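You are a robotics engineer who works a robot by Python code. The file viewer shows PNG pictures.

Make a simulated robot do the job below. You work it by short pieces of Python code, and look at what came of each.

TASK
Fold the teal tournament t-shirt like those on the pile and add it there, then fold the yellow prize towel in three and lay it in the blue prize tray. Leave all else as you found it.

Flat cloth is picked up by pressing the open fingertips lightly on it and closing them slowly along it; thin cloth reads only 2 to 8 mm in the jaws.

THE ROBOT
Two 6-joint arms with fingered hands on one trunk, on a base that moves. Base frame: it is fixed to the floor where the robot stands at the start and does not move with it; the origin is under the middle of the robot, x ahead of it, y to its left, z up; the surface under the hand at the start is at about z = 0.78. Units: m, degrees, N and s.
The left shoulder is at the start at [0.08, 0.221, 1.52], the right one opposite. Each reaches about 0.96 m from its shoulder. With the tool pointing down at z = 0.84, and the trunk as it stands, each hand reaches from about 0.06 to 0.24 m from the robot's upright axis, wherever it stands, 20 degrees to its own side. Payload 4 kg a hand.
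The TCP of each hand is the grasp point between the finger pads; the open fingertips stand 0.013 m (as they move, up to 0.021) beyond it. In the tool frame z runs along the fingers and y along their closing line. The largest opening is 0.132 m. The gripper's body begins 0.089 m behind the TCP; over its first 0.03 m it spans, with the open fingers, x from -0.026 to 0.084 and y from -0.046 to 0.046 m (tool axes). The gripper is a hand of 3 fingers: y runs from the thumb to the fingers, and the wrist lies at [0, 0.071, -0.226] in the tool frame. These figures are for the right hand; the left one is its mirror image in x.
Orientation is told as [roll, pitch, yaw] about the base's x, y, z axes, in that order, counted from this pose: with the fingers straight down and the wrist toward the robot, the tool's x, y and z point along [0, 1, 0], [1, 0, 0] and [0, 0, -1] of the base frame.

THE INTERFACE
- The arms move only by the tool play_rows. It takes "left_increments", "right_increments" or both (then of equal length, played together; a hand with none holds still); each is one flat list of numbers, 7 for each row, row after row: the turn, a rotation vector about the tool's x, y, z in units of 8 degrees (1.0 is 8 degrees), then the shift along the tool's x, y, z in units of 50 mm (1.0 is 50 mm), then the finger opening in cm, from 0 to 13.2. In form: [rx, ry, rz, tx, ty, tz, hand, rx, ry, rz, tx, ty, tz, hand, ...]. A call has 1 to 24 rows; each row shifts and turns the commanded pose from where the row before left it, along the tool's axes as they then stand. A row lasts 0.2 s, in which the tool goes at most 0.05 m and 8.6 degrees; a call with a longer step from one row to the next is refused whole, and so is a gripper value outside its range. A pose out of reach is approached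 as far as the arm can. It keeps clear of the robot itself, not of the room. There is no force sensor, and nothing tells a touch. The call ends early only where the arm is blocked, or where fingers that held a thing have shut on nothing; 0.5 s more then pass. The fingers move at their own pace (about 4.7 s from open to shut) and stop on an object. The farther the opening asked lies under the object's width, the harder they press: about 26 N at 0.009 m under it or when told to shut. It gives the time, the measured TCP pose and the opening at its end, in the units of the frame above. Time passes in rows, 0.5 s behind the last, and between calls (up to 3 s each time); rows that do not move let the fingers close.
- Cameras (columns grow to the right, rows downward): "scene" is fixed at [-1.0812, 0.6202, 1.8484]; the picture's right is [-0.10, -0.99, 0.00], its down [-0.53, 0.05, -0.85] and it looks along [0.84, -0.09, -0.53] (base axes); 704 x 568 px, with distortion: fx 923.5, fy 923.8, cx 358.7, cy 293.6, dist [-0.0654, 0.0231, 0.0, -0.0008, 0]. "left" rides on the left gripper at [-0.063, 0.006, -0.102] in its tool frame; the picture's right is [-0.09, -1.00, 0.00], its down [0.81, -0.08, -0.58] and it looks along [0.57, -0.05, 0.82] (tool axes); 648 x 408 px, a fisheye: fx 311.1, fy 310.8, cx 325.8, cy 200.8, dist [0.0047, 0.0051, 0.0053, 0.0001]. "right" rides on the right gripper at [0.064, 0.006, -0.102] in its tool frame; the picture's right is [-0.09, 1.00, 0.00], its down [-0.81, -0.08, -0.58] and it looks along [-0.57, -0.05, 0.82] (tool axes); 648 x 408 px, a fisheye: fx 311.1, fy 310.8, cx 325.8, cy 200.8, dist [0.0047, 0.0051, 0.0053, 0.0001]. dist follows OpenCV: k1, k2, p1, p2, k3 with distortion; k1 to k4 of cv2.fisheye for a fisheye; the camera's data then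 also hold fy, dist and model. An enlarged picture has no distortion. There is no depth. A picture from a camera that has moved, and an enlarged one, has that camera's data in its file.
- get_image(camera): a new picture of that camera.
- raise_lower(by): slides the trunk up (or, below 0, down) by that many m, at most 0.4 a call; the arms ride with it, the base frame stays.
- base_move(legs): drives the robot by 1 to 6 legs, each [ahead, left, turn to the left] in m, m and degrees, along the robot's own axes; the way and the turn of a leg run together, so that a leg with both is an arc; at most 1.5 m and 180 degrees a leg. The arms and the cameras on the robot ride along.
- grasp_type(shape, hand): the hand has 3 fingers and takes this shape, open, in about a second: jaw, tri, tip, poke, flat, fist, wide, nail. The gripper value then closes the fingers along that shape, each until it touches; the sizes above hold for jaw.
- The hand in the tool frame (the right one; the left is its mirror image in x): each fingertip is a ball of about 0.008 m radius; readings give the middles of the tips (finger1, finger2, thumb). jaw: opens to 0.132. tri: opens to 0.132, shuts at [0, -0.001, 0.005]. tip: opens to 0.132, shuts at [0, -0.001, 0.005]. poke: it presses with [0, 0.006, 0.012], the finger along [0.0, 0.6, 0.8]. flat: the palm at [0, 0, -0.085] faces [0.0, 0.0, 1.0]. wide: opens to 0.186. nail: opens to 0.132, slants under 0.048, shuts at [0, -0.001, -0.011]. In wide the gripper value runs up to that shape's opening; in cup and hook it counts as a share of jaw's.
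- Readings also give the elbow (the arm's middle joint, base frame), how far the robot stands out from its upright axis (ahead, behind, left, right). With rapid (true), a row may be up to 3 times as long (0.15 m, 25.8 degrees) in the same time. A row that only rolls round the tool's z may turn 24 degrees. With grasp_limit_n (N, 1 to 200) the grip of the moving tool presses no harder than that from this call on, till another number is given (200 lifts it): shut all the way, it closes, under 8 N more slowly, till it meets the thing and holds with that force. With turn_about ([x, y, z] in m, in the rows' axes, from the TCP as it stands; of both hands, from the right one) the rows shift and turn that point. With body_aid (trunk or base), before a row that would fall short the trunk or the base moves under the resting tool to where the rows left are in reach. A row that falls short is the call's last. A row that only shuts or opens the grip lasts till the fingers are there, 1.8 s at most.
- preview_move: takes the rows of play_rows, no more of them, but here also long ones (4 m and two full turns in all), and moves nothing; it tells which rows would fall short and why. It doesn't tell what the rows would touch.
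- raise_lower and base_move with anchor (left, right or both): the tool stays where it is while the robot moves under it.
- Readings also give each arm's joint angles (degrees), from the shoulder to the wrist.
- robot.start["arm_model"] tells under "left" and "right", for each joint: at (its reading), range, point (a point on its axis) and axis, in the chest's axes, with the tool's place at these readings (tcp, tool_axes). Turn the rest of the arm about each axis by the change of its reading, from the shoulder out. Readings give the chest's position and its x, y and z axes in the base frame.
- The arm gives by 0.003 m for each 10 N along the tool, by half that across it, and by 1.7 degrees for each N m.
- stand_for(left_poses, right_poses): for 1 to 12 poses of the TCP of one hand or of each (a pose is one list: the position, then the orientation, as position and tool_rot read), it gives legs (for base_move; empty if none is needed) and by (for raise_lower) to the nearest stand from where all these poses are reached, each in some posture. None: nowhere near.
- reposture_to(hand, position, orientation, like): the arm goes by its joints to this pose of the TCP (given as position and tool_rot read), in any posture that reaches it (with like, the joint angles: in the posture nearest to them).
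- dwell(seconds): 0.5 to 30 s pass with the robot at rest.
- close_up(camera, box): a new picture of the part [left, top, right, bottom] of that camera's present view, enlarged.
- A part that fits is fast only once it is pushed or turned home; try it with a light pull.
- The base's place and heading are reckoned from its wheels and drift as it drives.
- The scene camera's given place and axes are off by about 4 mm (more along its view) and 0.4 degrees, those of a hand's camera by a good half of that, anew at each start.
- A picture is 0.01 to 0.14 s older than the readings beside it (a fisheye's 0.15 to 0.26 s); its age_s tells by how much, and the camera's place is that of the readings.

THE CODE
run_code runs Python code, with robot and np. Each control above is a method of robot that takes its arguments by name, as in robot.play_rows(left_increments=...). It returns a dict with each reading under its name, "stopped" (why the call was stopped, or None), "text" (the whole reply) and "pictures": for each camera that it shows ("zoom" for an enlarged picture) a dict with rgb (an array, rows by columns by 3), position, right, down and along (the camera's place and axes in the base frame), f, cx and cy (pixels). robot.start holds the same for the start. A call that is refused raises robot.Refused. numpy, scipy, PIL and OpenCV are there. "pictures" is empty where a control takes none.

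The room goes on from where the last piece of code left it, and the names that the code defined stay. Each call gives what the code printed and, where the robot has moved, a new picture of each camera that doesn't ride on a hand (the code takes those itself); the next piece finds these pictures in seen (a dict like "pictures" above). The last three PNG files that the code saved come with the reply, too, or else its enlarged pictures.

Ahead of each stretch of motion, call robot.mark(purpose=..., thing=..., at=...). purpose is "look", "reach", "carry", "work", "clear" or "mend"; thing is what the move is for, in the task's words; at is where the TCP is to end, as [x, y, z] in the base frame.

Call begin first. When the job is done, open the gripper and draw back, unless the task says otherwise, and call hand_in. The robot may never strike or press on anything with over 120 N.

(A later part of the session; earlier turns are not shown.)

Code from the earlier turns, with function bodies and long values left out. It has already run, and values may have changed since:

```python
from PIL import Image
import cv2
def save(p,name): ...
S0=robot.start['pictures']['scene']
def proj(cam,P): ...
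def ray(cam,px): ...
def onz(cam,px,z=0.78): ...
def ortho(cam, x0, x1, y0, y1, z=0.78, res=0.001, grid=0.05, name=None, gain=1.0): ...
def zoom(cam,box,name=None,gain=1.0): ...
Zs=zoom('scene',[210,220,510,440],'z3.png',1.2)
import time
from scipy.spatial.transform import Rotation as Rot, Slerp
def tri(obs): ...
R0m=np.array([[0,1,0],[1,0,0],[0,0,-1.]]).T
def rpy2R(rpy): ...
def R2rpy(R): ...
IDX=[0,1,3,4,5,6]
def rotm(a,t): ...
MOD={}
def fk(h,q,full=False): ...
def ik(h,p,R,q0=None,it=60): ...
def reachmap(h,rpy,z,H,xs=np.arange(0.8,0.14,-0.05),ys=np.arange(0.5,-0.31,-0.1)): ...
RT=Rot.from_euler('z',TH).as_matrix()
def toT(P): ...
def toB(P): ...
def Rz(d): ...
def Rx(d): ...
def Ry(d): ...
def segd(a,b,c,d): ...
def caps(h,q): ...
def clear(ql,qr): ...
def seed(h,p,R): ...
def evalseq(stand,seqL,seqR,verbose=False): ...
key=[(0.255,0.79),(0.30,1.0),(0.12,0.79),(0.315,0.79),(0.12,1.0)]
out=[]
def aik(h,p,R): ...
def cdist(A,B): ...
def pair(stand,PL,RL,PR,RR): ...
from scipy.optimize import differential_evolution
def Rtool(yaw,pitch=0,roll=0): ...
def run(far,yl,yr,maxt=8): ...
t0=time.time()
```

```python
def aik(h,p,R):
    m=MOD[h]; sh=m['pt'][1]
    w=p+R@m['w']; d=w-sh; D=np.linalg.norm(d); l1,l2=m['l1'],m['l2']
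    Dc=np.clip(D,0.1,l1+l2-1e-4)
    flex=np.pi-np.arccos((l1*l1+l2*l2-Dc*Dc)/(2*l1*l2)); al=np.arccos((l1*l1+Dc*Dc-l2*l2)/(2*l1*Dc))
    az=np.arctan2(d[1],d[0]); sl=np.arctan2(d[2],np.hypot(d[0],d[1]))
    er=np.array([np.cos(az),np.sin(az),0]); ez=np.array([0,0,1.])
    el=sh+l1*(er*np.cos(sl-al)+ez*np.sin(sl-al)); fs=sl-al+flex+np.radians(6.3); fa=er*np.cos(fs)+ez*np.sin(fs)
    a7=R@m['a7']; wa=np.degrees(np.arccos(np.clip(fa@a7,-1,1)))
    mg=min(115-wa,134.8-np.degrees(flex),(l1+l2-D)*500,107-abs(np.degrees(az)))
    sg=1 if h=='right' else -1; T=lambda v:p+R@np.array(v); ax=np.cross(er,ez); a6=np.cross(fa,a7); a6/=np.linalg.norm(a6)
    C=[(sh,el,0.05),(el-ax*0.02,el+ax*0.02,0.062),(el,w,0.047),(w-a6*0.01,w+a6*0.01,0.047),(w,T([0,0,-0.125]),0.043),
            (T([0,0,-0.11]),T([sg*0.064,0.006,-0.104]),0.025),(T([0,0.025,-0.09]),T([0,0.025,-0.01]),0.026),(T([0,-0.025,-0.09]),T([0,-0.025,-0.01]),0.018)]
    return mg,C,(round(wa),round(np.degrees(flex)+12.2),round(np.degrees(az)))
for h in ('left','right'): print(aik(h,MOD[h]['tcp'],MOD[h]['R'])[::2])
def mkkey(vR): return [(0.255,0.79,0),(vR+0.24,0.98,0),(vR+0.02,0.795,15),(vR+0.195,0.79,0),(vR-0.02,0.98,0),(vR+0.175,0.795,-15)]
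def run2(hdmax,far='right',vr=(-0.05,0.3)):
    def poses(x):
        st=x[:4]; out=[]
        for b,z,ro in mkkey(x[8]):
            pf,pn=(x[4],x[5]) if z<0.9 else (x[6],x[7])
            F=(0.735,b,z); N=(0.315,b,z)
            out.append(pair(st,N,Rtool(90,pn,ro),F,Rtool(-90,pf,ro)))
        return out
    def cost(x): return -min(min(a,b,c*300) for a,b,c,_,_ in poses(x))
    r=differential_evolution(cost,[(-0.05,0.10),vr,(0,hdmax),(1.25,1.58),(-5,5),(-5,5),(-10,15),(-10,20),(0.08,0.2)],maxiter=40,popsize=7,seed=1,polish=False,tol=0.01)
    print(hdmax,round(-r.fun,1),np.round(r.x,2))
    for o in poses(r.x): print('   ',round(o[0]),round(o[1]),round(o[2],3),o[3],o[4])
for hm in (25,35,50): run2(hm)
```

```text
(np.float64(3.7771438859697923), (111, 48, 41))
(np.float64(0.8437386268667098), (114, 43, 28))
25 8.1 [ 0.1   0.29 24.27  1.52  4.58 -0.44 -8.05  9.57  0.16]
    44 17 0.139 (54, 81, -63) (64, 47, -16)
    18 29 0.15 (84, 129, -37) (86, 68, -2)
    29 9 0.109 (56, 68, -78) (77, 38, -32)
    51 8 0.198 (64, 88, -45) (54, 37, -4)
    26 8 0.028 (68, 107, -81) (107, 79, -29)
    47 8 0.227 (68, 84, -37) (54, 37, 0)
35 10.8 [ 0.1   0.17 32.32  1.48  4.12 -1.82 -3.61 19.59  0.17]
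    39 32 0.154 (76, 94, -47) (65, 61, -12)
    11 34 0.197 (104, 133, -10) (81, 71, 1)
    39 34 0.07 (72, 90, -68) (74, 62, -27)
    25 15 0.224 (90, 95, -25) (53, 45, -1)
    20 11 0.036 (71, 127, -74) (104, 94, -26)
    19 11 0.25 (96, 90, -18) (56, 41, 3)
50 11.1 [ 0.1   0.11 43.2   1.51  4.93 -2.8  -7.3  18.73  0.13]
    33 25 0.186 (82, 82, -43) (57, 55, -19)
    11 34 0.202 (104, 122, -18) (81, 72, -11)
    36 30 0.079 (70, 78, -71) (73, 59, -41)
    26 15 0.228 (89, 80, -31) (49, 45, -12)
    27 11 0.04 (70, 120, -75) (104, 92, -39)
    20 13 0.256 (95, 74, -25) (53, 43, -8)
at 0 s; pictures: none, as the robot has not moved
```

```python
def show(st,vR,pf=0,pn=0,pfa=-5,pna=15):
    print('stand',st,'vR',vR)
    for b,z,ro in mkkey(vR):
        a,c=(pf,pn) if z<0.9 else (pfa,pna)
        o=pair(st,(0.315,b,z),Rtool(90,c,ro),(0.735,b,z),Rtool(-90,a,ro)); print('   ',round(o[0]),round(o[1]),round(o[2],3),o[3],o[4])
    c=vR+0.0975
    for yl,yr,ro,d in ((0,0,15,0.07),(90,-90,0,0.075),(160,-160,0,0.065)):
        for u,z,pt in ((0.54,0.795,0),(0.72,1.04,35)):
            o=pair(st,(u,c+d,z),Rtool(yl,pt,-ro),(u,c-d,z),Rtool(yr,pt,ro)); print('  mid',yl,u,round(o[0]),round(o[1]),round(o[2],3),o[3],o[4])
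show((0.09,0.12,38,1.52),0.14)
show((0.09,0.16,33,1.50),0.15)
show((0.09,0.14,35,1.48),0.16)
```

```text
stand (0.09, 0.12, 38, 1.52) vR 0.14
    38 10 0.215 (77, 83, -40) (56, 39, -15)
    9 37 0.214 (106, 121, -13) (76, 64, -4)
    40 15 0.129 (66, 80, -67) (71, 45, -33)
    29 -3 0.281 (86, 82, -25) (43, 14, -7)
    28 16 0.05 (72, 119, -69) (99, 89, -31)
    21 -6 0.289 (94, 75, -19) (45, 14, -3)
  mid 0 0.54 -31 7 0.02 (98, 14, -35) (108, 76, -18)
  mid 0 0.72 17 1 0.012 (98, 48, -36) (114, 113, -20)
  mid 90 0.54 -3 50 0.064 (66, 14, -33) (65, 88, -16)
  mid 90 0.72 36 29 0.064 (72, 64, -34) (68, 118, -20)
  mid 160 0.54 21 56 0.044 (33, 52, -39) (38, 91, 2)
  mid 160 0.72 51 31 0.044 (25, 74, -39) (35, 116, -6)
stand (0.09, 0.16, 33, 1.5) vR 0.15
    42 16 0.186 (73, 90, -45) (61, 46, -13)
    12 36 0.197 (103, 128, -14) (79, 67, 0)
    38 19 0.106 (67, 84, -69) (75, 49, -29)
    30 2 0.252 (85, 90, -27) (49, 24, -3)
    25 13 0.035 (72, 122, -73) (102, 89, -28)
    23 -1 0.289 (92, 85, -19) (46, 14, 0)
  mid 0 0.54 -17 3 0.02 (98, 14, -34) (112, 79, -16)
  mid 0 0.72 11 -3 0.012 (104, 60, -34) (118, 114, -17)
  mid 90 0.54 12 46 0.064 (74, 42, -32) (69, 92, -15)
  mid 90 0.72 42 27 0.064 (73, 73, -32) (73, 120, -17)
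  mid 160 0.54 34 51 0.044 (37, 63, -39) (40, 96, 3)
  mid 160 0.72 64 28 0.044 (28, 81, -38) (36, 119, -4)
stand (0.09, 0.14, 35, 1.48) vR 0.16
    36 23 0.18 (79, 93, -42) (64, 53, -13)
    4 35 0.205 (111, 129, -10) (80, 67, 0)
    41 27 0.096 (72, 90, -66) (75, 57, -28)
    24 6 0.247 (91, 93, -23) (52, 33, -3)
    21 12 0.044 (78, 126, -68) (103, 92, -27)
    17 2 0.281 (98, 87, -16) (52, 25, 1)
  mid 0 0.54 -14 1 0.02 (100, 14, -33) (114, 83, -14)
  mid 0 0.72 9 -5 0.012 (106, 59, -33) (120, 115, -16)
  mid 90 0.54 15 46 0.064 (79, 46, -30) (69, 95, -12)
  mid 90 0.72 38 25 0.064 (77, 74, -31) (74, 122, -15)
  mid 160 0.54 40 48 0.044 (42, 67, -37) (45, 99, 6)
  mid 160 0.72 64 27 0.044 (32, 83, -37) (41, 120, -2)
at 0 s; pictures: none, as the robot has not moved
```

```python
ST={}; CMD={}; LOG=[]
def upd(r,reset=False):
    global LAST
    LAST=r; LOG.append({k:v for k,v in r.items() if k!='pictures'})
    for k,v in r.items():
        if k not in ('pictures','text'): ST[k]=v
    if reset:
        for h in ('left','right'): CMD[h]=[np.array(ST[h+'_position'],float),rpy2R(ST[h+'_tool_rot']),CMD[h][2] if h in CMD else 0.132]
upd(robot.start,True)
d=toB([0.095,0.12,0])[:2]; dd=Rz(50).T[:2,:2]@d
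robot.mark(purpose='reach',thing='teal tournament t-shirt',at=[float(x) for x in toB([0.315,0.255,0.83])])
r=robot.base_move(legs=[[0,0,50.0],[float(dd[0]),float(dd[1]),0]])
upd(r,True); print(r['text'])
```

```text
time: 4.7
left_position: [-0.097, 0.8522, 0.9088]
left_tool_rot: [-0.1, 0.1, 49.9]
left_gripper_width: 0.1319
left_shape: jaw
left_fingertips: [[-0.0123, 0.0737, 0.0058], [0.012, 0.0746, 0.0047], [-0.0003, -0.0756, 0.0035]]
left_joint angles: [40.8, 33.0, 0.0, 48.3, -26.7, -111.3, -43.9]
left_elbow: [-0.048, 0.571, 1.226]
right_position: [0.37, 0.5667, 0.9095]
right_tool_rot: [-0.1, 0.0, 49.9]
right_gripper_width: 0.1319
right_shape: jaw
right_fingertips: [[0.0115, 0.0748, 0.0049], [-0.0111, 0.0743, 0.0054], [0.0001, -0.0751, 0.0035]]
right_joint angles: [-27.9, 36.1, 0.0, 42.8, 19.2, -114.1, 30.3]
right_elbow: [0.346, 0.297, 1.239]
trunk travel left (down, up): [-0.773, 0.067]
robot x, y, heading: [0.0703, 0.1315, 50.0]
stands out: [0.66, 0.29, 0.65, 0.32]
chest position: [0.0726, 0.1363, 1.5199]
chest axes: [[0.6444, 0.7647, -0.0021], [-0.7647, 0.6444, -0.0016], [0.0001, 0.0027, 1.0]]
at 5 s; pictures: scene
```

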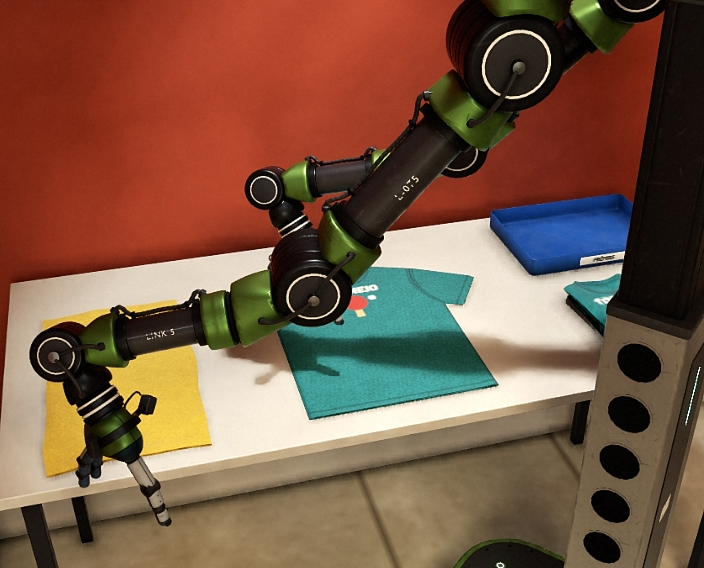

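```python
S1=seen['scene']
def tipsW(h): return np.array(ST[h+'_position'])+np.array(ST[h+'_fingertips'])@rpy2R(ST[h+'_tool_rot']).T
def overlay(cam,P,name,gain=1.3):
    im=np.ascontiguousarray((255*(np.asarray(cam['rgb'])/255.)**(1/gain)).astype('uint8'))
    for u,v in proj(cam,P):
        if abs(u)<5000 and abs(v)<5000: cv2.drawMarker(im,(int(round(u)),int(round(v))),(255,0,255),cv2.MARKER_CROSS,9,1)
    Image.fromarray(im).save(name)
Zq=zoom('scene',[60,420,200,540]); overlay(Zq,tipsW('left'),'z1.png')
def hand(h):
    return robot.get_image(camera=h)['pictures'][h]
L1=hand('left'); R1=hand('right'); save(L1,'z2.png'); save(R1,'z3.png')
rob=np.array([0.0703,0.1315,0])
for z in (0.15,0.25,0.35):
    print(z,np.round((onz(S1,[(455,566),(480,544),(505,540),(540,548),(566,559)],z)-rob)@Rz(50),3))
for nm,a,b in (('FL',(638,306),(607,304)),('RL',(669,350),(680,330))):
    # same robot point seen before and after the turn
    c2=dict(S1); Rb=Rz(50); 
    c2['position']=Rb.T@(S1['position']-rob)
    for k in ('right','down','along'): c2[k]=Rb.T@S1[k]
    print(nm,tri([(S0,a),(c2,b)]))
```

```text
0.15 [[ 0.282 -0.166  0.15 ]
 [ 0.265 -0.26   0.15 ]
 [ 0.22  -0.305  0.15 ]
 [ 0.138 -0.329  0.15 ]
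 [ 0.071 -0.332  0.15 ]]
0.25 [[ 0.244 -0.086  0.25 ]
 [ 0.228 -0.174  0.25 ]
 [ 0.186 -0.217  0.25 ]
 [ 0.108 -0.239  0.25 ]
 [ 0.046 -0.242  0.25 ]]
0.35 [[ 0.205 -0.006  0.35 ]
 [ 0.191 -0.088  0.35 ]
 [ 0.151 -0.128  0.35 ]
 [ 0.079 -0.149  0.35 ]
 [ 0.02  -0.152  0.35 ]]
FL (array([-0.053 ,  0.1212,  1.1561]), [array([ 1.2, -2.6]), array([0.2, 2.8])])
RL (array([-0.1554,  0.1168,  1.1515]), [array([ 0.7, -1.4]), array([0.1, 1.5])])
at 5 s; pictures: z1.png, z2.png, z3.png
```

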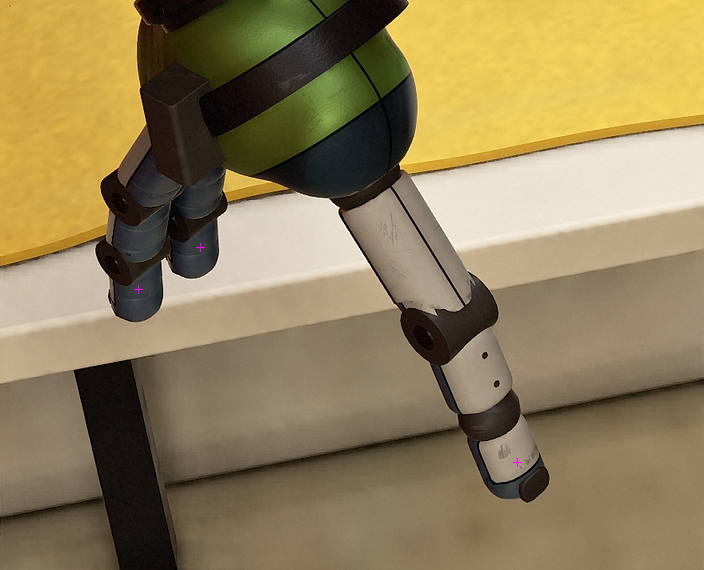

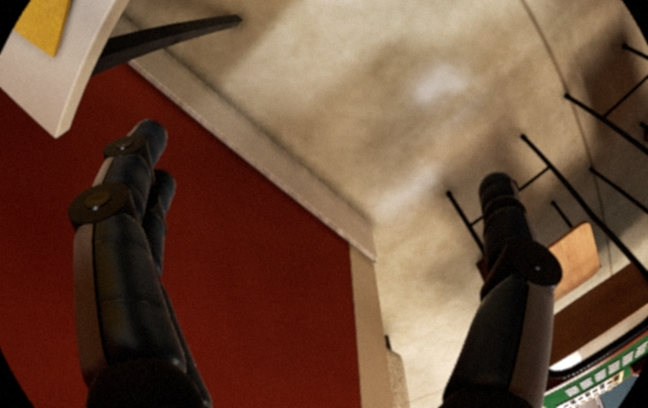

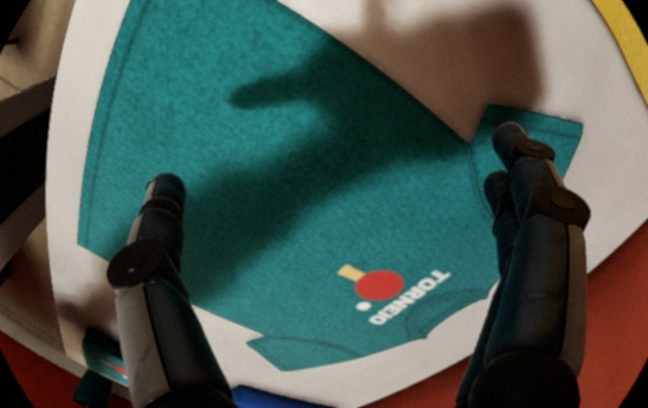

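```python
for nm,a,b in (('hemR',(677,414),(78,244)),('tipR',(617,159),(283,370)),('lowR',(596,225),(246,342)),('pitR',(553,225),(265,336)),('tipL',(29,251),(583,123)),('lowL',(119,299),(486,105)),('pitL',(158,287),(471,141)),('colR',(358,131),(425,339)),('red',(338,221),(379,286))):
    P,e=tri([(Zs,a),(R1,b)]); print(nm,toT(P),np.round(e,1).ravel(),toT(onz(R1,b,0.785)[0]))
from scipy.interpolate import CubicSpline, PchipInterpolator
def TR(yaw,pitch=0,roll=0): return RT@Rtool(yaw,pitch,roll)
def ease(n,a=0.25,b=0.25):
    t=(np.arange(n)+0.5)/n; v=np.minimum(1,np.minimum(t/a if a>0 else 1,(1-t)/b if b>0 else 1)); v=np.maximum(v,0.15); s=np.cumsum(v); return s/s[-1]
def traj(h,way,n,a=0.25,b=0.25,knots=None,start=None,lin=False):
    """way: list of (p_base,R,w); returns n poses"""
    s0=CMD[h] if start is None else start
    W=[s0]+list(way); P=np.array([w[0] for w in W])
    if knots is None:
        d=np.r_[0,np.cumsum(np.linalg.norm(np.diff(P,axis=0),axis=1)+1e-4)]; knots=d/d[-1]
    s=np.clip(ease(n,a,b),0,1); knots=np.array(knots,float)
    pos=np.stack([np.interp(s,knots,P[:,i]) for i in range(3)],1) if lin else PchipInterpolator(knots,P)(s)
    Rs=Slerp(knots,Rot.from_matrix(np.array([w[1] for w in W])))(s).as_matrix()
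    ws=np.interp(s,knots,[w[2] for w in W])
    return [(pos[i],Rs[i],ws[i]) for i in range(n)]
def rows(h,T,start=None):
    p,R,w=CMD[h] if start is None else start; out=[]
    for p2,R2,w2 in T:
        out+=list(np.degrees(Rot.from_matrix(R.T@R2).as_rotvec())/8)+list(R.T@(p2-p)/0.05)+[float(np.clip(w2*100,0,13.2))]
        p,R=p2,R2
    return [float(round(x,5)) for x in out]
def chest():
    return np.array(ST['chest position']),np.array(ST['chest axes']).T
def check(TL=None,TR_=None,verbose=False,dH=0):
    o,C=chest(); o=o+[0,0,dH]; n=len(TL or TR_); Q={}; rep={}
    for h,T in (('left',TL),('right',TR_)):
        q=np.array(ST[h+'_joint angles'])[IDX]; Q[h]=[]; mgs=[]
        for i in range(n):
            p,R,w=T[i] if T else CMD[h]
            q,e,mg=ik(h,C.T@(p-o),C.T@R,q); Q[h].append(q); mgs.append(mg if e<1e-3 else -99)
        st=np.array(rows(h,T)).reshape(-1,7) if T else np.zeros((1,7))
        print(h,'margin',np.round(mgs).astype(int),'maxstep mm/deg',round(np.linalg.norm(st[:,3:6],axis=1).max()*50),round(np.linalg.norm(st[:,:3],axis=1).max()*8,1),'qend',np.round(q))
        if verbose: print(np.round(Q[h]))
    print('clear',np.round([clear(a,b)*1000 for a,b in zip(Q['left'],Q['right'])]).astype(int))
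def kw(TL,TR_):
    k={}
    if TL: k['left_increments']=rows('left',TL)
    if TR_: k['right_increments']=rows('right',TR_)
    return k
def prev(TL=None,TR_=None): print(robot.preview_move(**kw(TL,TR_))['text'])
def state():
    for h in ('left','right'):
        p=np.array(ST[h+'_position']); R=rpy2R(ST[h+'_tool_rot'])
        print(h,'T',toT(p),'err mm',np.round(toT(p-CMD[h][0])*1000,1),'rot err',np.round(np.degrees(Rot.from_matrix(R@CMD[h][1].T).as_rotvec()),1),'w',ST[h+'_gripper_width'],'tips',ST[h+'_fingertips'])
    print('t',ST['time'],'H',ST['chest position'][2],'stopped',ST['stopped'])
def play(TL=None,TR_=None,**k):
    r=robot.play_rows(**kw(TL,TR_),**k); upd(r)
    if TL: CMD['left']=list(TL[-1])
    if TR_: CMD['right']=list(TR_[-1])
    state()
    if r['stopped']: print(r['text'])
    return r
def mark(purpose,thing,p): robot.mark(purpose=purpose,thing=thing,at=[float(round(x,3)) for x in p])
W0=0.056
TL=traj('left',[(toB([0.20,0.62,0.91]),TR(55,12),W0),(toB([0.315,0.255,0.835]),TR(90),W0)],22)
TRr=traj('right',[(toB([0.63,0.38,0.90]),TR(-25,12),W0),(toB([0.735,0.255,0.835]),TR(-90),W0)],22,a=0.15,b=0.15)
TL=[(p,R,max(W0,0.132-0.0056*(i+1))) for i,(p,R,w) in enumerate(TL)]
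TRr=[(p,R,max(W0,0.132-0.0056*(i+1))) for i,(p,R,w) in enumerate(TRr)]
check(TL,TRr); prev(TL,TRr)
```

```text
hemR [0.2887 0.1706 0.7829] [-0.1  0.1 -0.   0.1] [0.29   0.1743 0.785 ]
tipR [0.6631 0.0717 0.7855] [-0.   1.8  0.3  0.9] [0.6613 0.074  0.785 ]
lowR [0.5661 0.1309 0.7845] [ 0.2 -0.9 -0.1 -0.5] [0.5665 0.1303 0.785 ]
pitR [0.5808 0.1666 0.7827] [ 0.3 -1.8 -0.2 -1.1] [0.5809 0.1678 0.785 ]
tipL [0.6753 0.6325 0.7781] [-0.9 -1.3 -1.2 -0.4] [0.6697 0.6309 0.785 ]
lowL [0.5749 0.5682 0.779 ] [ 0.7  0.2  0.7 -0.2] [0.5707 0.5671 0.785 ]
pitL [0.5894 0.5335 0.7759] [-2.2 -0.2 -1.8  1. ] [0.5838 0.5358 0.785 ]
colR [0.778  0.2949 0.7903] [-0.1 -0.8 -0.3 -0.5] [0.788 0.288 0.785]
red [0.6311 0.3555 0.789 ] [ 0.6 -1.6 -0.1 -1.4] [0.6366 0.3502 0.785 ]
left margin [  4   2  -1  -4  -7 -10 -13 -14 -15 -14 -14 -12  -8  -4   2   8  15  21  26  29  31  32] maxstep mm/deg 41 3.8 qend [-42. -11.  93.  40. -83.  87.]
right margin [ 2  2  2  3  4  6  8 10 13 15 18 21 23 26 29 33 36 40 44 47 49 50] maxstep mm/deg 21 7.6 qend [ 17.  18.  59.  41. -65.  99.]
clear [311 315 319 317 311 302 295 290 287 287 289 288 280 274 269 255 231 212 197 188 182 179]
left hand would fall short: row 3, 4, 5, 6, 7, 8, 9, 10, 11, 12, 13, 14, 15, 16, 17, 18, 19 (row 3: joint 5 at its end (1 is at the shoulder); short by 0.005 m and 0.0 degrees; another posture of the arm reaches the last pose; with body_aid the robot looks for a place from which the rows are in reach)
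left fingertips at the last pose, as now bent (base frame): [[0.266, 0.38, 0.83], [0.242, 0.376, 0.83], [0.28, 0.231, 0.831]]
right fingertips at the last pose, as now bent (base frame): [[0.704, 0.307, 0.83], [0.681, 0.303, 0.83], [0.667, 0.451, 0.831]]
at 5 s; pictures: scene
```

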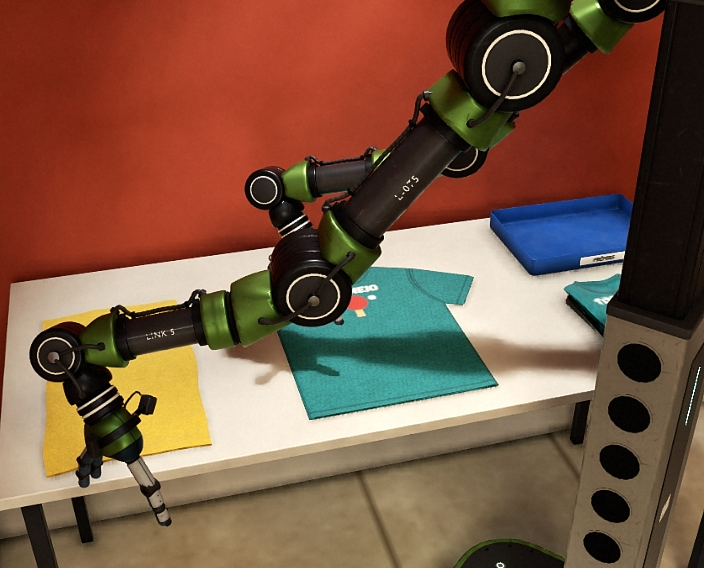

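```python
TL=traj('left',[(toB([0.22,0.62,0.895]),TR(62,18,20),W0),(toB([0.315,0.255,0.835]),TR(90),W0)],22)
TL=[(p,R,max(W0,0.132-0.0056*(i+1))) for i,(p,R,w) in enumerate(TL)]
check(TL,TRr)
pv=robot.preview_move(**kw(TL,TRr))['text']; print(pv)
if 'would fall short' not in pv:
    mark('reach','teal tournament t-shirt',TL[-1][0])
    play(TL,TRr)
    L2=hand('left'); R2=hand('right'); save(L2,'z2.png'); save(R2,'z3.png')
```

```text
left margin [ 4  2  0 -2 -3 -4 -3 -1  3  7  6  6  7  9 11 15 19 24 27 30 31 32] maxstep mm/deg 41 4.5 qend [-42. -11.  93.  40. -83.  87.]
right margin [ 2  2  2  3  4  6  8 10 13 15 18 21 23 26 29 33 36 40 44 47 49 50] maxstep mm/deg 21 7.6 qend [ 17.  18.  59.  41. -65.  99.]
clear [311 314 315 310 302 291 284 281 283 291 288 276 269 263 260 242 219 203 192 185 181 179]
left hand would fall short: row 4, 5, 6, 7, 8, 9, 10, 11, 12, 13, 14, 15, 16, 17, 18, 19, 20 (row 4: joint 5 at its end (1 is at the shoulder); short by 0.022 m and 2.0 degrees; another posture of the arm reaches the last pose; with body_aid the robot looks for a place from which the rows are in reach)
left fingertips at the last pose, as now bent (base frame): [[0.265, 0.38, 0.831], [0.242, 0.376, 0.831], [0.279, 0.231, 0.831]]
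right fingertips at the last pose, as now bent (base frame): [[0.704, 0.307, 0.83], [0.681, 0.303, 0.83], [0.667, 0.451, 0.831]]
at 5 s; pictures: scene
```

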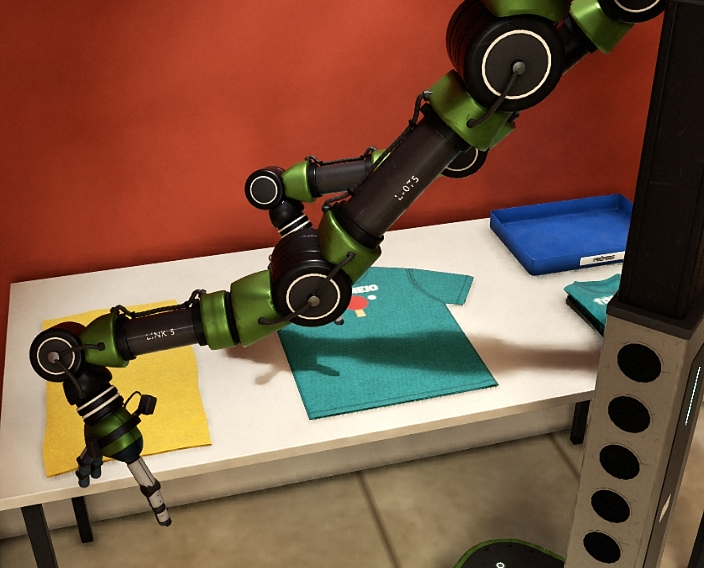

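```python
from scipy.optimize import minimize
def bez(h,goal,n,x,a=0.2,b=0.25,start=None,lift=(0,0),rv=None):
    p0,R0_,w0=CMD[h] if start is None else start; p1,R1_,w1=goal
    s=ease(n,a,b); rv=Rot.from_matrix(R1_@R0_.T).as_rotvec() if rv is None else rv; T=[]
    for i,t in enumerate(s):
        b1=3*t*(1-t)**2; b2=3*t*t*(1-t)
        p=p0+(p1-p0)*t+b1*(x[0:3]*0.1+[0,0,lift[0]])+b2*(x[3:6]*0.1+[0,0,lift[1]])
        R=Rot.from_rotvec((b1*x[6:9]+b2*x[9:12])*0.5).as_matrix()@Rot.from_rotvec(rv*t).as_matrix()@R0_
        w=w0+np.clip(w1-w0,-0.0056*(i+1),0.0056*(i+1))
        T.append((p,R,w))
    return T
def opt(h,goal,n,want=8,zmin=0.83,other=None,lift=(0,0),a=0.2,b=0.25,start=None,rv=None,minclear=0.04):
    o,C=chest(); oh='left' if h=='right' else 'right'
    OC=[aik(oh,C.T@(p-o),C.T@R)[1] for p,R,w in other] if other else None
    s0=CMD[h] if start is None else start
    m0=aik(h,C.T@(s0[0]-o),C.T@s0[1])[0]; m1=aik(h,C.T@(goal[0]-o),C.T@goal[1])[0]
    def cost(x):
        T=bez(h,goal,n,x,a,b,start,lift,rv); c=(x**2).sum()*2; pp,Rp=s0[0],s0[1]
        for i,(p,R,w) in enumerate(T):
            mg,Cc,_=aik(h,C.T@(p-o),C.T@R); wt=min(want,m0+0.7*i,m1+0.7*(n-1-i))
            c+=max(0,wt-mg)**2+(max(0,min(zmin,s0[0][2]+0.004*i,goal[0][2]+0.004*(n-1-i))-p[2])*1000)**2
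            c+=(max(0,np.linalg.norm(p-pp)-0.046)*1000)**2+(max(0,np.degrees(np.arccos(np.clip((np.trace(R@Rp.T)-1)/2,-1,1)))-8.0)*5)**2
            if OC: c+=(max(0,minclear-cdist(Cc,OC[i]))*500)**2
            pp,Rp=p,R
        return c
    r=minimize(cost,np.zeros(12),method='BFGS',options=dict(maxiter=40,eps=1e-4))
    print(h,'opt',round(r.fun,1),np.round(r.x,2))
    return bez(h,goal,n,r.x,a,b,start,lift,rv)
TL=opt('left',(toB([0.315,0.255,0.835]),TR(90),W0),23,zmin=0.85)
TRr=opt('right',(toB([0.735,0.255,0.835]),TR(-90),W0),23,zmin=0.85)
check(TL,TRr)
print(np.round([np.r_[toT(p),R2rpy(RT.T@R)] for p,R,w in TL[::3]],2))
pv=robot.preview_move(**kw(TL,TRr))['text']; print(pv)
```

```text
left opt 10.9 [-0.21  0.49 -1.22 -0.01 -0.06  0.98  1.09 -0.4  -0.37  0.71 -0.28  0.05]
right opt 3.0 [ 0.01  0.17 -0.18  0.    0.01  1.03 -0.03 -0.01 -0.04 -0.   -0.   -0.  ]
left margin [ 5  5  6  7  8  9  9  9  9  8  8  8  8 10 12 14 18 22 25 28 30 32 32] maxstep mm/deg 40 4.2 qend [-42. -11.  93.  40. -83.  87.]
right margin [ 2  3  3  4  5  6  7  8 10 11 13 16 18 21 24 28 32 37 41 44 47 49 50] maxstep mm/deg 22 7.3 qend [ 17.  18.  59.  41. -65.  99.]
clear [311 310 308 300 293 288 285 285 289 297 310 327 327 310 284 259 235 215 199 189 183 180 179]
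[[  0.05   0.85   0.91   0.18  -0.68  40.06]
 [  0.08   0.81   0.87   2.33  -8.2   42.2 ]
 [  0.12   0.72   0.85   2.65 -17.44  48.45]
 [  0.16   0.62   0.86  -0.12 -20.85  57.59]
 [  0.21   0.51   0.87  -3.33 -18.77  68.02]
 [  0.25   0.4    0.88  -4.41 -12.44  78.03]
 [  0.29   0.3    0.86  -2.36  -4.52  86.13]
 [  0.31   0.26   0.84  -0.28  -0.47  89.61]]
every row is in reach
left fingertips at the last pose, as now bent (base frame): [[0.265, 0.38, 0.831], [0.242, 0.376, 0.831], [0.28, 0.231, 0.831]]
right fingertips at the last pose, as now bent (base frame): [[0.704, 0.307, 0.83], [0.681, 0.302, 0.83], [0.667, 0.451, 0.831]]
at 5 s; pictures: scene
```

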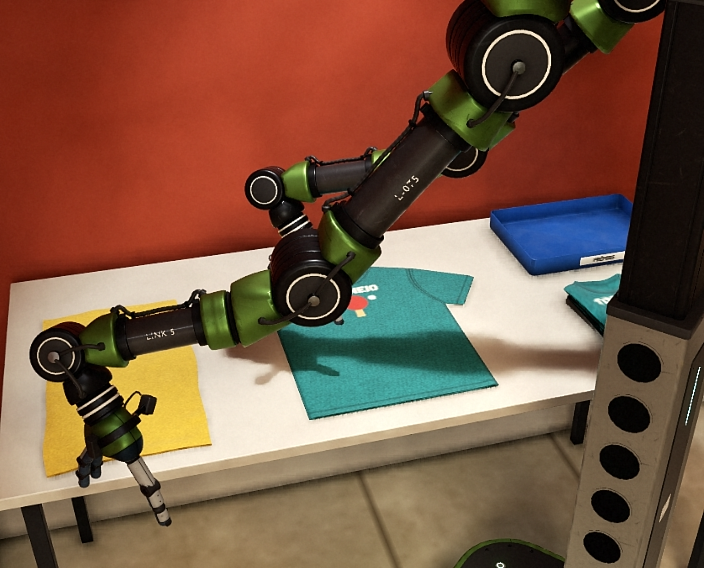

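```python
mark('reach','teal tournament t-shirt',TL[-1][0])
play(TL,TRr)
L2=hand('left'); R2=hand('right'); save(L2,'z2.png'); save(R2,'z3.png')
Z2=zoom('scene',[330,230,530,420],'z1.png',1.2)
```

```text
left T [0.3148 0.2542 0.8357] err mm [-0.2 -0.8  0.7] rot err [0.1 0.  0.1] w 0.0556 tips [[-0.0117, 0.0356, 0.0057], [0.0117, 0.0357, 0.0051], [-0.0006, -0.0367, 0.0038]]
right T [0.735  0.2533 0.8347] err mm [-0.  -1.7 -0.3] rot err [-0.2  0.3 -0. ] w 0.0554 tips [[0.0119, 0.0359, 0.0054], [-0.0116, 0.0364, 0.0047], [-0.0002, -0.037, 0.003]]
t 10.4 H 1.5199 stopped None
at 10 s; pictures: scene, z2.png, z3.png, z1.png
```

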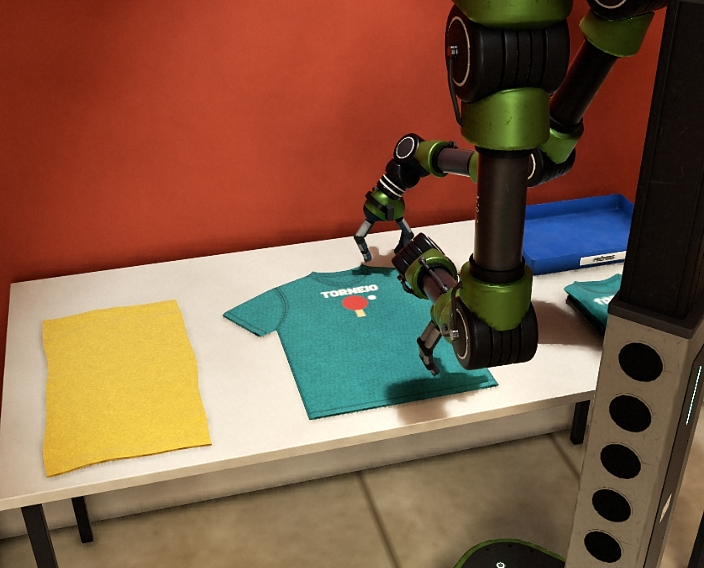

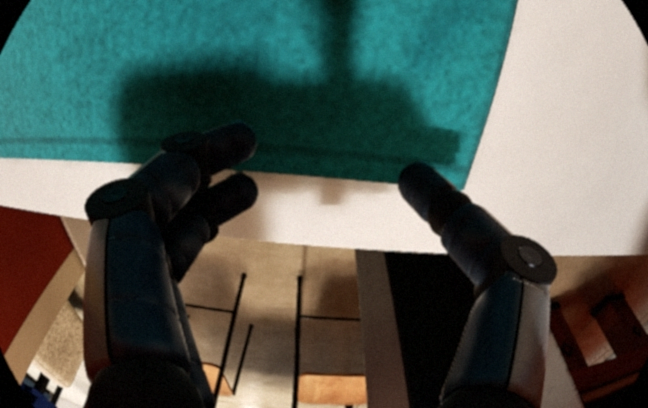

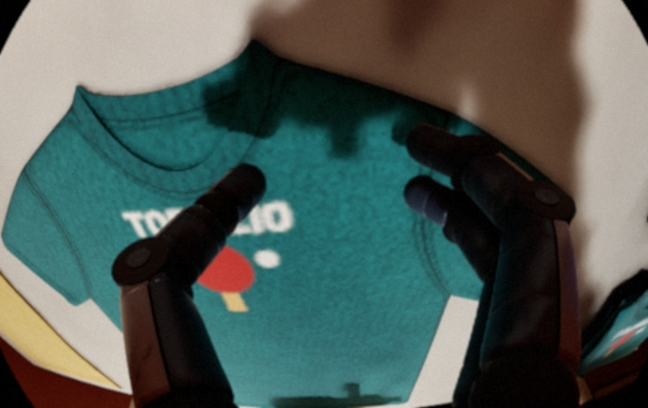

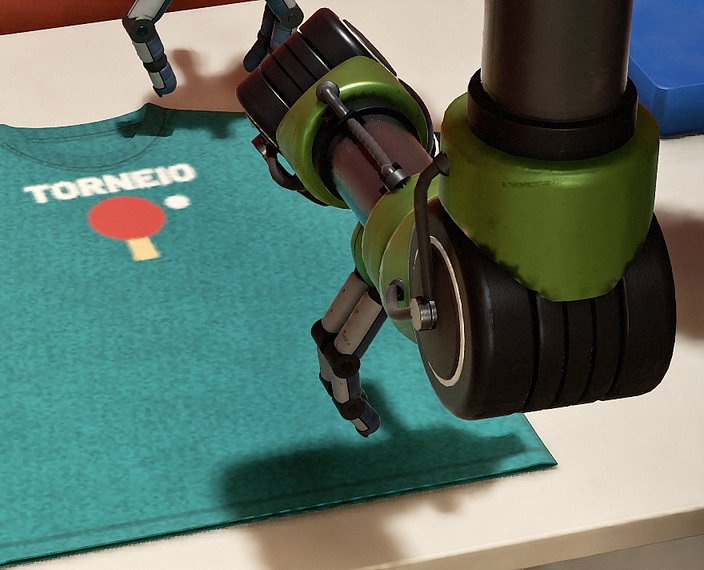

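```python
def orthoT(cam,u0,u1,v0,v1,z=0.784,res=0.001,grid=0.05,name=None,gain=1.4,marks=None):
    c=dict(cam); c['position']=toT(cam['position'])
    for k in ('right','down','along'): c[k]=toT(cam[k])
    im=ortho(c,u0,u1,v0,v1,z,res,grid,None,gain)
    if marks is not None:
        for m in marks: cv2.circle(im,(int(round((v1-m[1])/res)),int(round((u1-m[0])/res))),max(2,int(0.008/res)),(255,255,0),1)
    if name: Image.fromarray(im).save(name)
    return im
orthoT(L2,0.22,0.42,0.12,0.40,res=0.0004,name='z1.png',marks=toT(tipsW('left')))
orthoT(R2,0.55,0.83,0.10,0.48,res=0.0005,name='z2.png',marks=toT(tipsW('right')))
for nm,obs in (('hemR',[(Zs,(677,414)),(R1,(78,244)),(L2,(464,190))]),('colR',[(Zs,(358,131)),(R2,(254,39))]),('colL',[(Zs,(241,147)),(R2,(79,85))]),('red',[(Zs,(338,221)),(R2,(228,268))]),('ball',[(Zs,(379,209)),(R2,(267,258))]),('pitR',[(Zs,(553,225)),(R2,(450,296))])):
    P,e=tri(obs); print(nm,toT(P),np.round(e,1).ravel())
```

```text
hemR [0.2886 0.1681 0.7833] [ 2.9 -0.7 -0.3  1.3 -5.6 -2.5]
colR [0.7901 0.2872 0.7803] [ 4.   0.9 -8.  -1.5]
colL [0.7914 0.4054 0.7788] [ 3.   2.6 -5.5 -0.8]
red [0.6355 0.3464 0.7812] [  9.    1.6 -10.6  -1.2]
ball [0.6459 0.3082 0.7827] [ 4.8  0.2 -6.1 -0.9]
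pitR [0.5813 0.1635 0.7823] [ 3.4 -2.2 -4.  -1.2]
at 10 s; pictures: z1.png, z2.png
```

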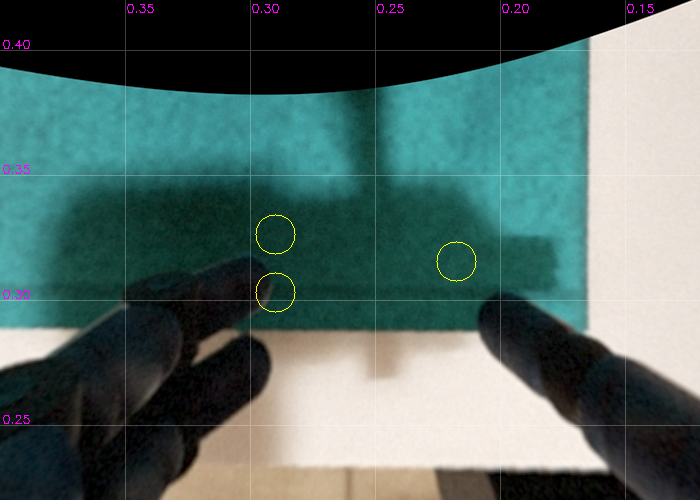

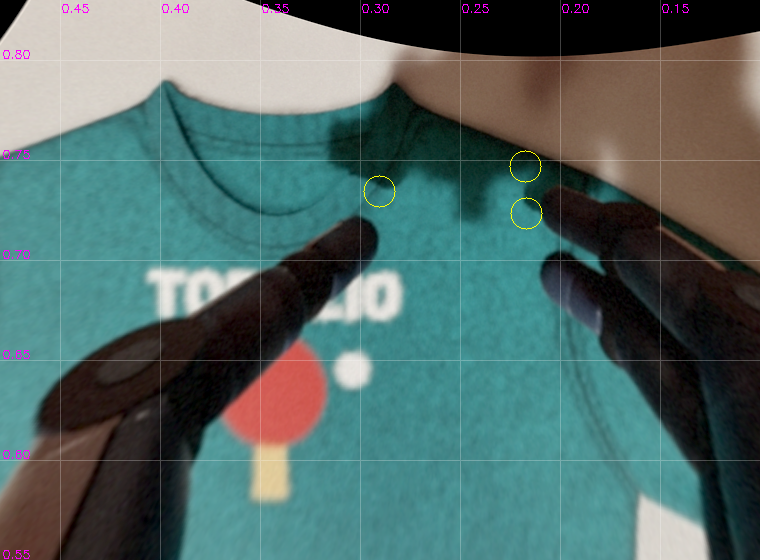

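```python
TL=traj('left',[(toB([0.314,0.250,0.7935]),TR(90),W0)],6,a=0.2,b=0.7)
TRr=traj('right',[(toB([0.732,0.247,0.7935]),TR(-90),W0)],6,a=0.2,b=0.7)
mark('reach','teal tournament t-shirt',TL[-1][0])
play(TL,TRr)
L3=hand('left'); R3=hand('right'); overlay(L3,tipsW('left'),'z2.png',1.6); overlay(R3,tipsW('right'),'z3.png',1.6)
Z3=zoom('scene',[385,335,502,420],'z1.png',1.4)
```

```text
left T [0.3146 0.2493 0.7957] err mm [ 0.6 -0.7  2.2] rot err [ 0.2 -0.1  0.1] w 0.0559 tips [[-0.0117, 0.0356, 0.0057], [0.0117, 0.0357, 0.0051], [-0.0006, -0.0367, 0.0038]]
right T [0.7326 0.246  0.7958] err mm [ 0.6 -1.   2.3] rot err [-0.1  0.2 -0.1] w 0.0558 tips [[0.0119, 0.0359, 0.0054], [-0.0116, 0.0364, 0.0047], [-0.0002, -0.037, 0.003]]
t 12.2 H 1.5201 stopped None
at 12 s; pictures: scene, z2.png, z3.png, z1.png
```

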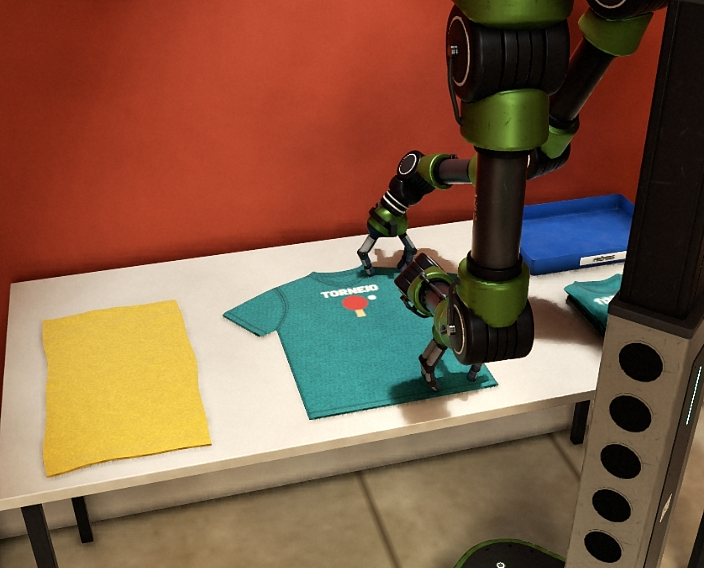

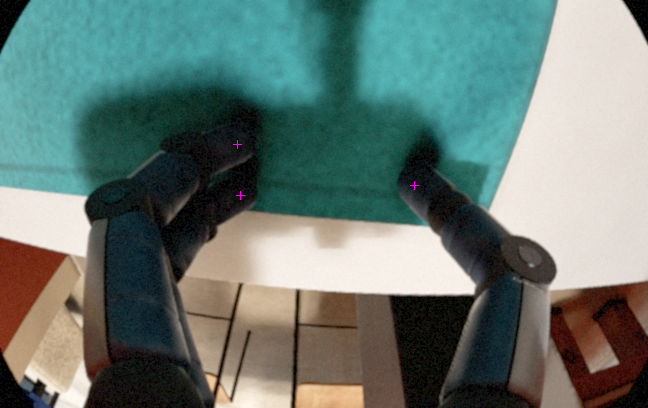

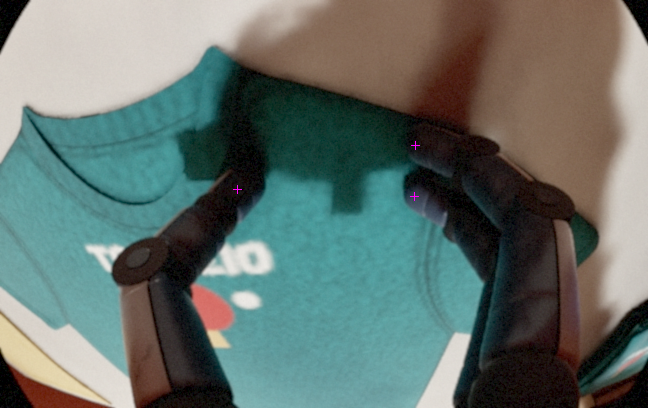

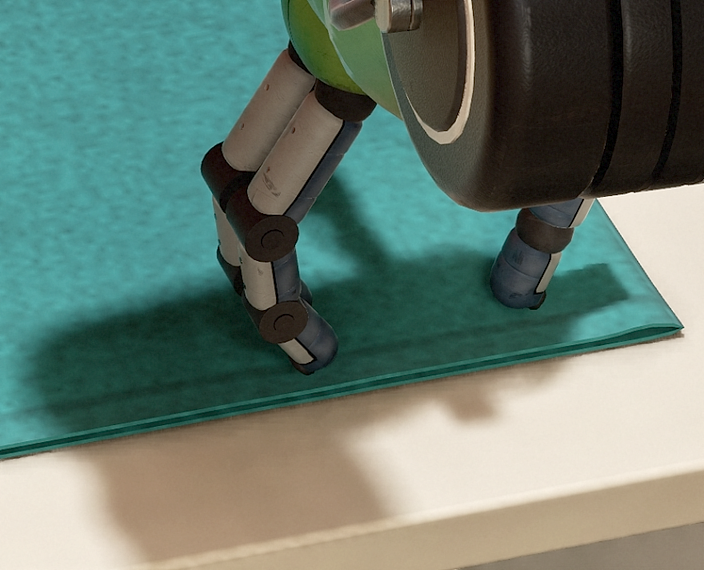

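```python
def grip(h,ws): return [(CMD[h][0],CMD[h][1],w) for w in ws]
ws=[0.051,0.046,0.041,0.036,0.031,0.026,0.021,0.016,0,0,0]
mark('work','teal tournament t-shirt',CMD['left'][0])
play(grip('left',ws),grip('right',ws))
L4=hand('left'); R4=hand('right'); overlay(L4,tipsW('left'),'z2.png',1.6); overlay(R4,tipsW('right'),'z3.png',1.6)
Z4=zoom('scene',[385,335,502,420],'z1.png',1.4)
```

```text
left T [0.3144 0.2495 0.7944] err mm [ 0.4 -0.5  0.9] rot err [ 0.1 -0.1  0.1] w 0.0113 tips [[-0.0115, 0.0083, 0.0025], [0.0122, 0.0078, 0.0024], [0.0003, -0.0062, -0.0005]]
right T [0.7321 0.2456 0.7945] err mm [ 0.1 -1.4  1. ] rot err [-0.2  0.3 -0. ] w 0.011 tips [[0.0126, 0.0093, 0.0033], [-0.0114, 0.0102, 0.0031], [0.0, -0.0064, -0.0004]]
t 15.9 H 1.52 stopped None
at 16 s; pictures: scene, z2.png, z3.png, z1.png
```

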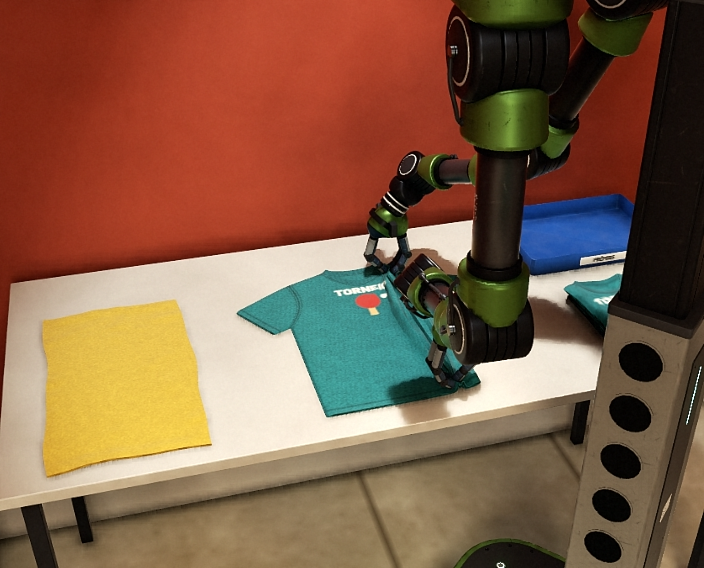

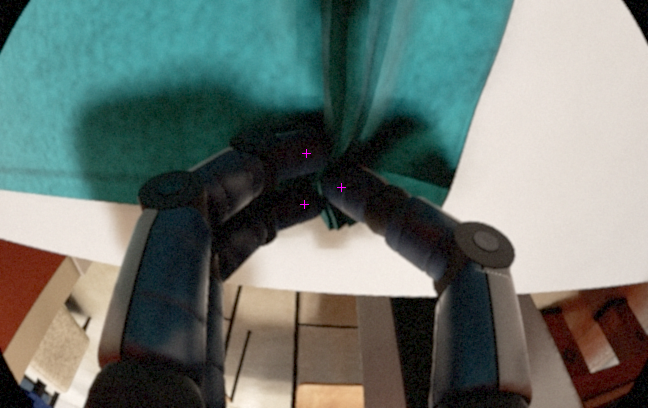

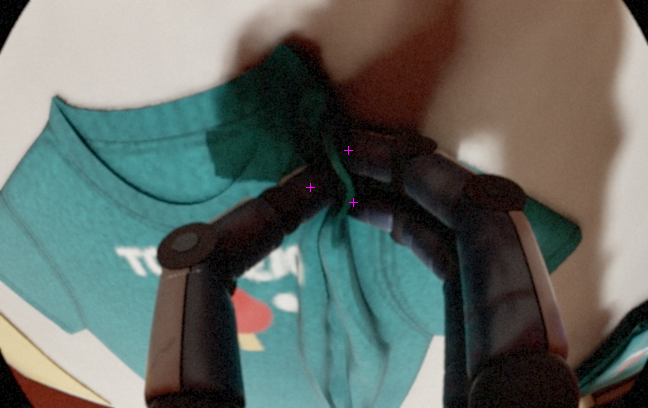

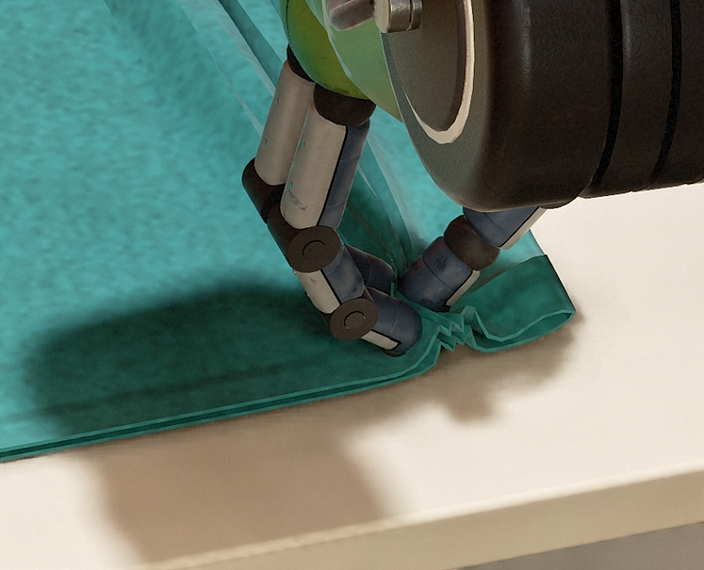

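```python
TL=traj('left',[(toB([0.313,0.262,0.85]),TR(90,4),0),(toB([0.312,0.33,0.975]),TR(90,12),0)],14)
TRr=traj('right',[(toB([0.733,0.259,0.85]),TR(-90,0),0),(toB([0.734,0.327,0.975]),TR(-90,-5),0)],14)
check(TL,TRr)
pv=robot.preview_move(**kw(TL,TRr))['text']; print(pv)
if 'would fall short' not in pv:
    mark('work','teal tournament t-shirt',TL[-1][0])
    play(TL,TRr)
    L5=hand('left'); R5=hand('right'); overlay(L5,tipsW('left'),'z2.png',1.6); overlay(R5,tipsW('right'),'z3.png',1.6)
    Z5=zoom('scene',[250,150,550,430],'z1.png',1.4)
```

```text
left margin [38 37 36 34 32 30 28 26 23 21 18 16 15 14] maxstep mm/deg 19 1.3 qend [ -25.  -18.  122.   42. -101.   80.]
right margin [47 49 52 50 47 45 42 40 39 37 35 34 34 34] maxstep mm/deg 19 0.7 qend [ 10.  23.  75.  37. -81. 121.]
clear [200 196 191 187 186 183 180 177 177 178 179 181 182 182]
every row is in reach
left fingertips at the last pose, as now bent (base frame): [[0.261, 0.388, 0.975], [0.238, 0.384, 0.97], [0.252, 0.372, 0.975]]
right fingertips at the last pose, as now bent (base frame): [[0.68, 0.441, 0.971], [0.656, 0.436, 0.973], [0.666, 0.455, 0.975]]
left T [0.3125 0.3293 0.9753] err mm [ 0.5 -0.7  0.3] rot err [-0.1 -0.   0.1] w 0.0106 tips [[-0.012, 0.0066, 0.0028], [0.0127, 0.0071, 0.0027], [0.0003, -0.0062, -0.0005]]
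right T [0.7342 0.3262 0.9749] err mm [ 0.2 -0.8 -0.1] rot err [0.  0.3 0. ] w 0.0106 tips [[0.0122, 0.0077, 0.0024], [-0.0114, 0.0102, 0.0031], [0.0007, -0.0062, 0.0]]
t 19.3 H 1.5199 stopped None
at 20 s; pictures: scene, z2.png, z3.png, z1.png
```

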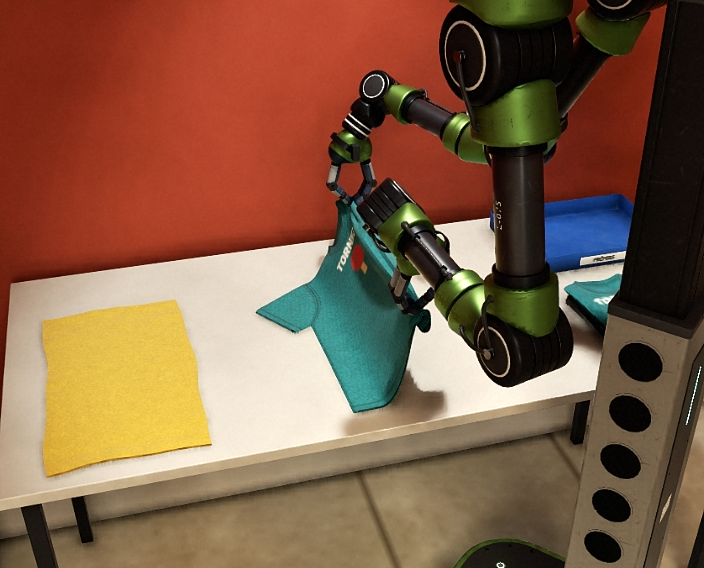

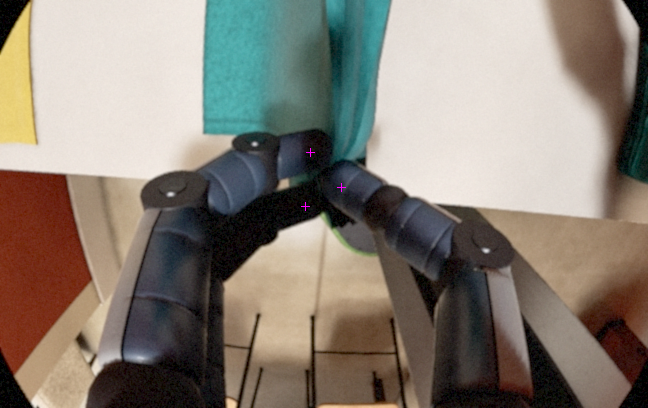

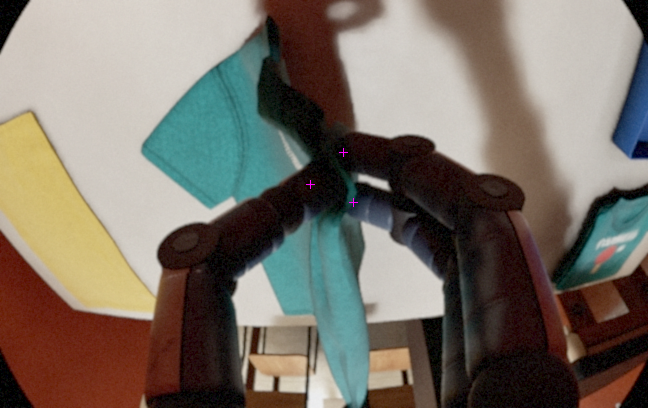

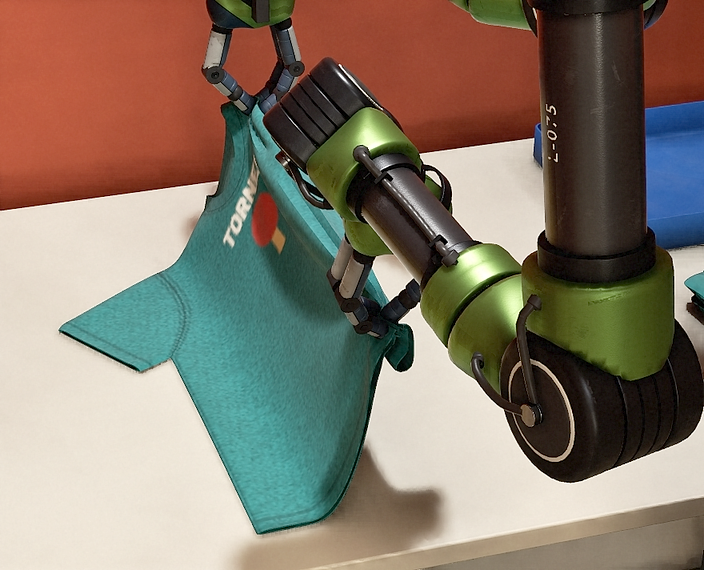

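```python
Z5b=zoom('scene',[370,280,470,370],'z1.png',1.6)
Z5c=zoom('right',[200,0,480,408],'z2.png',1.8)
Z5d=zoom('left',[200,0,480,280],'z3.png',1.6)
```

```text
at 20 s; pictures: z1.png, z2.png, z3.png
```

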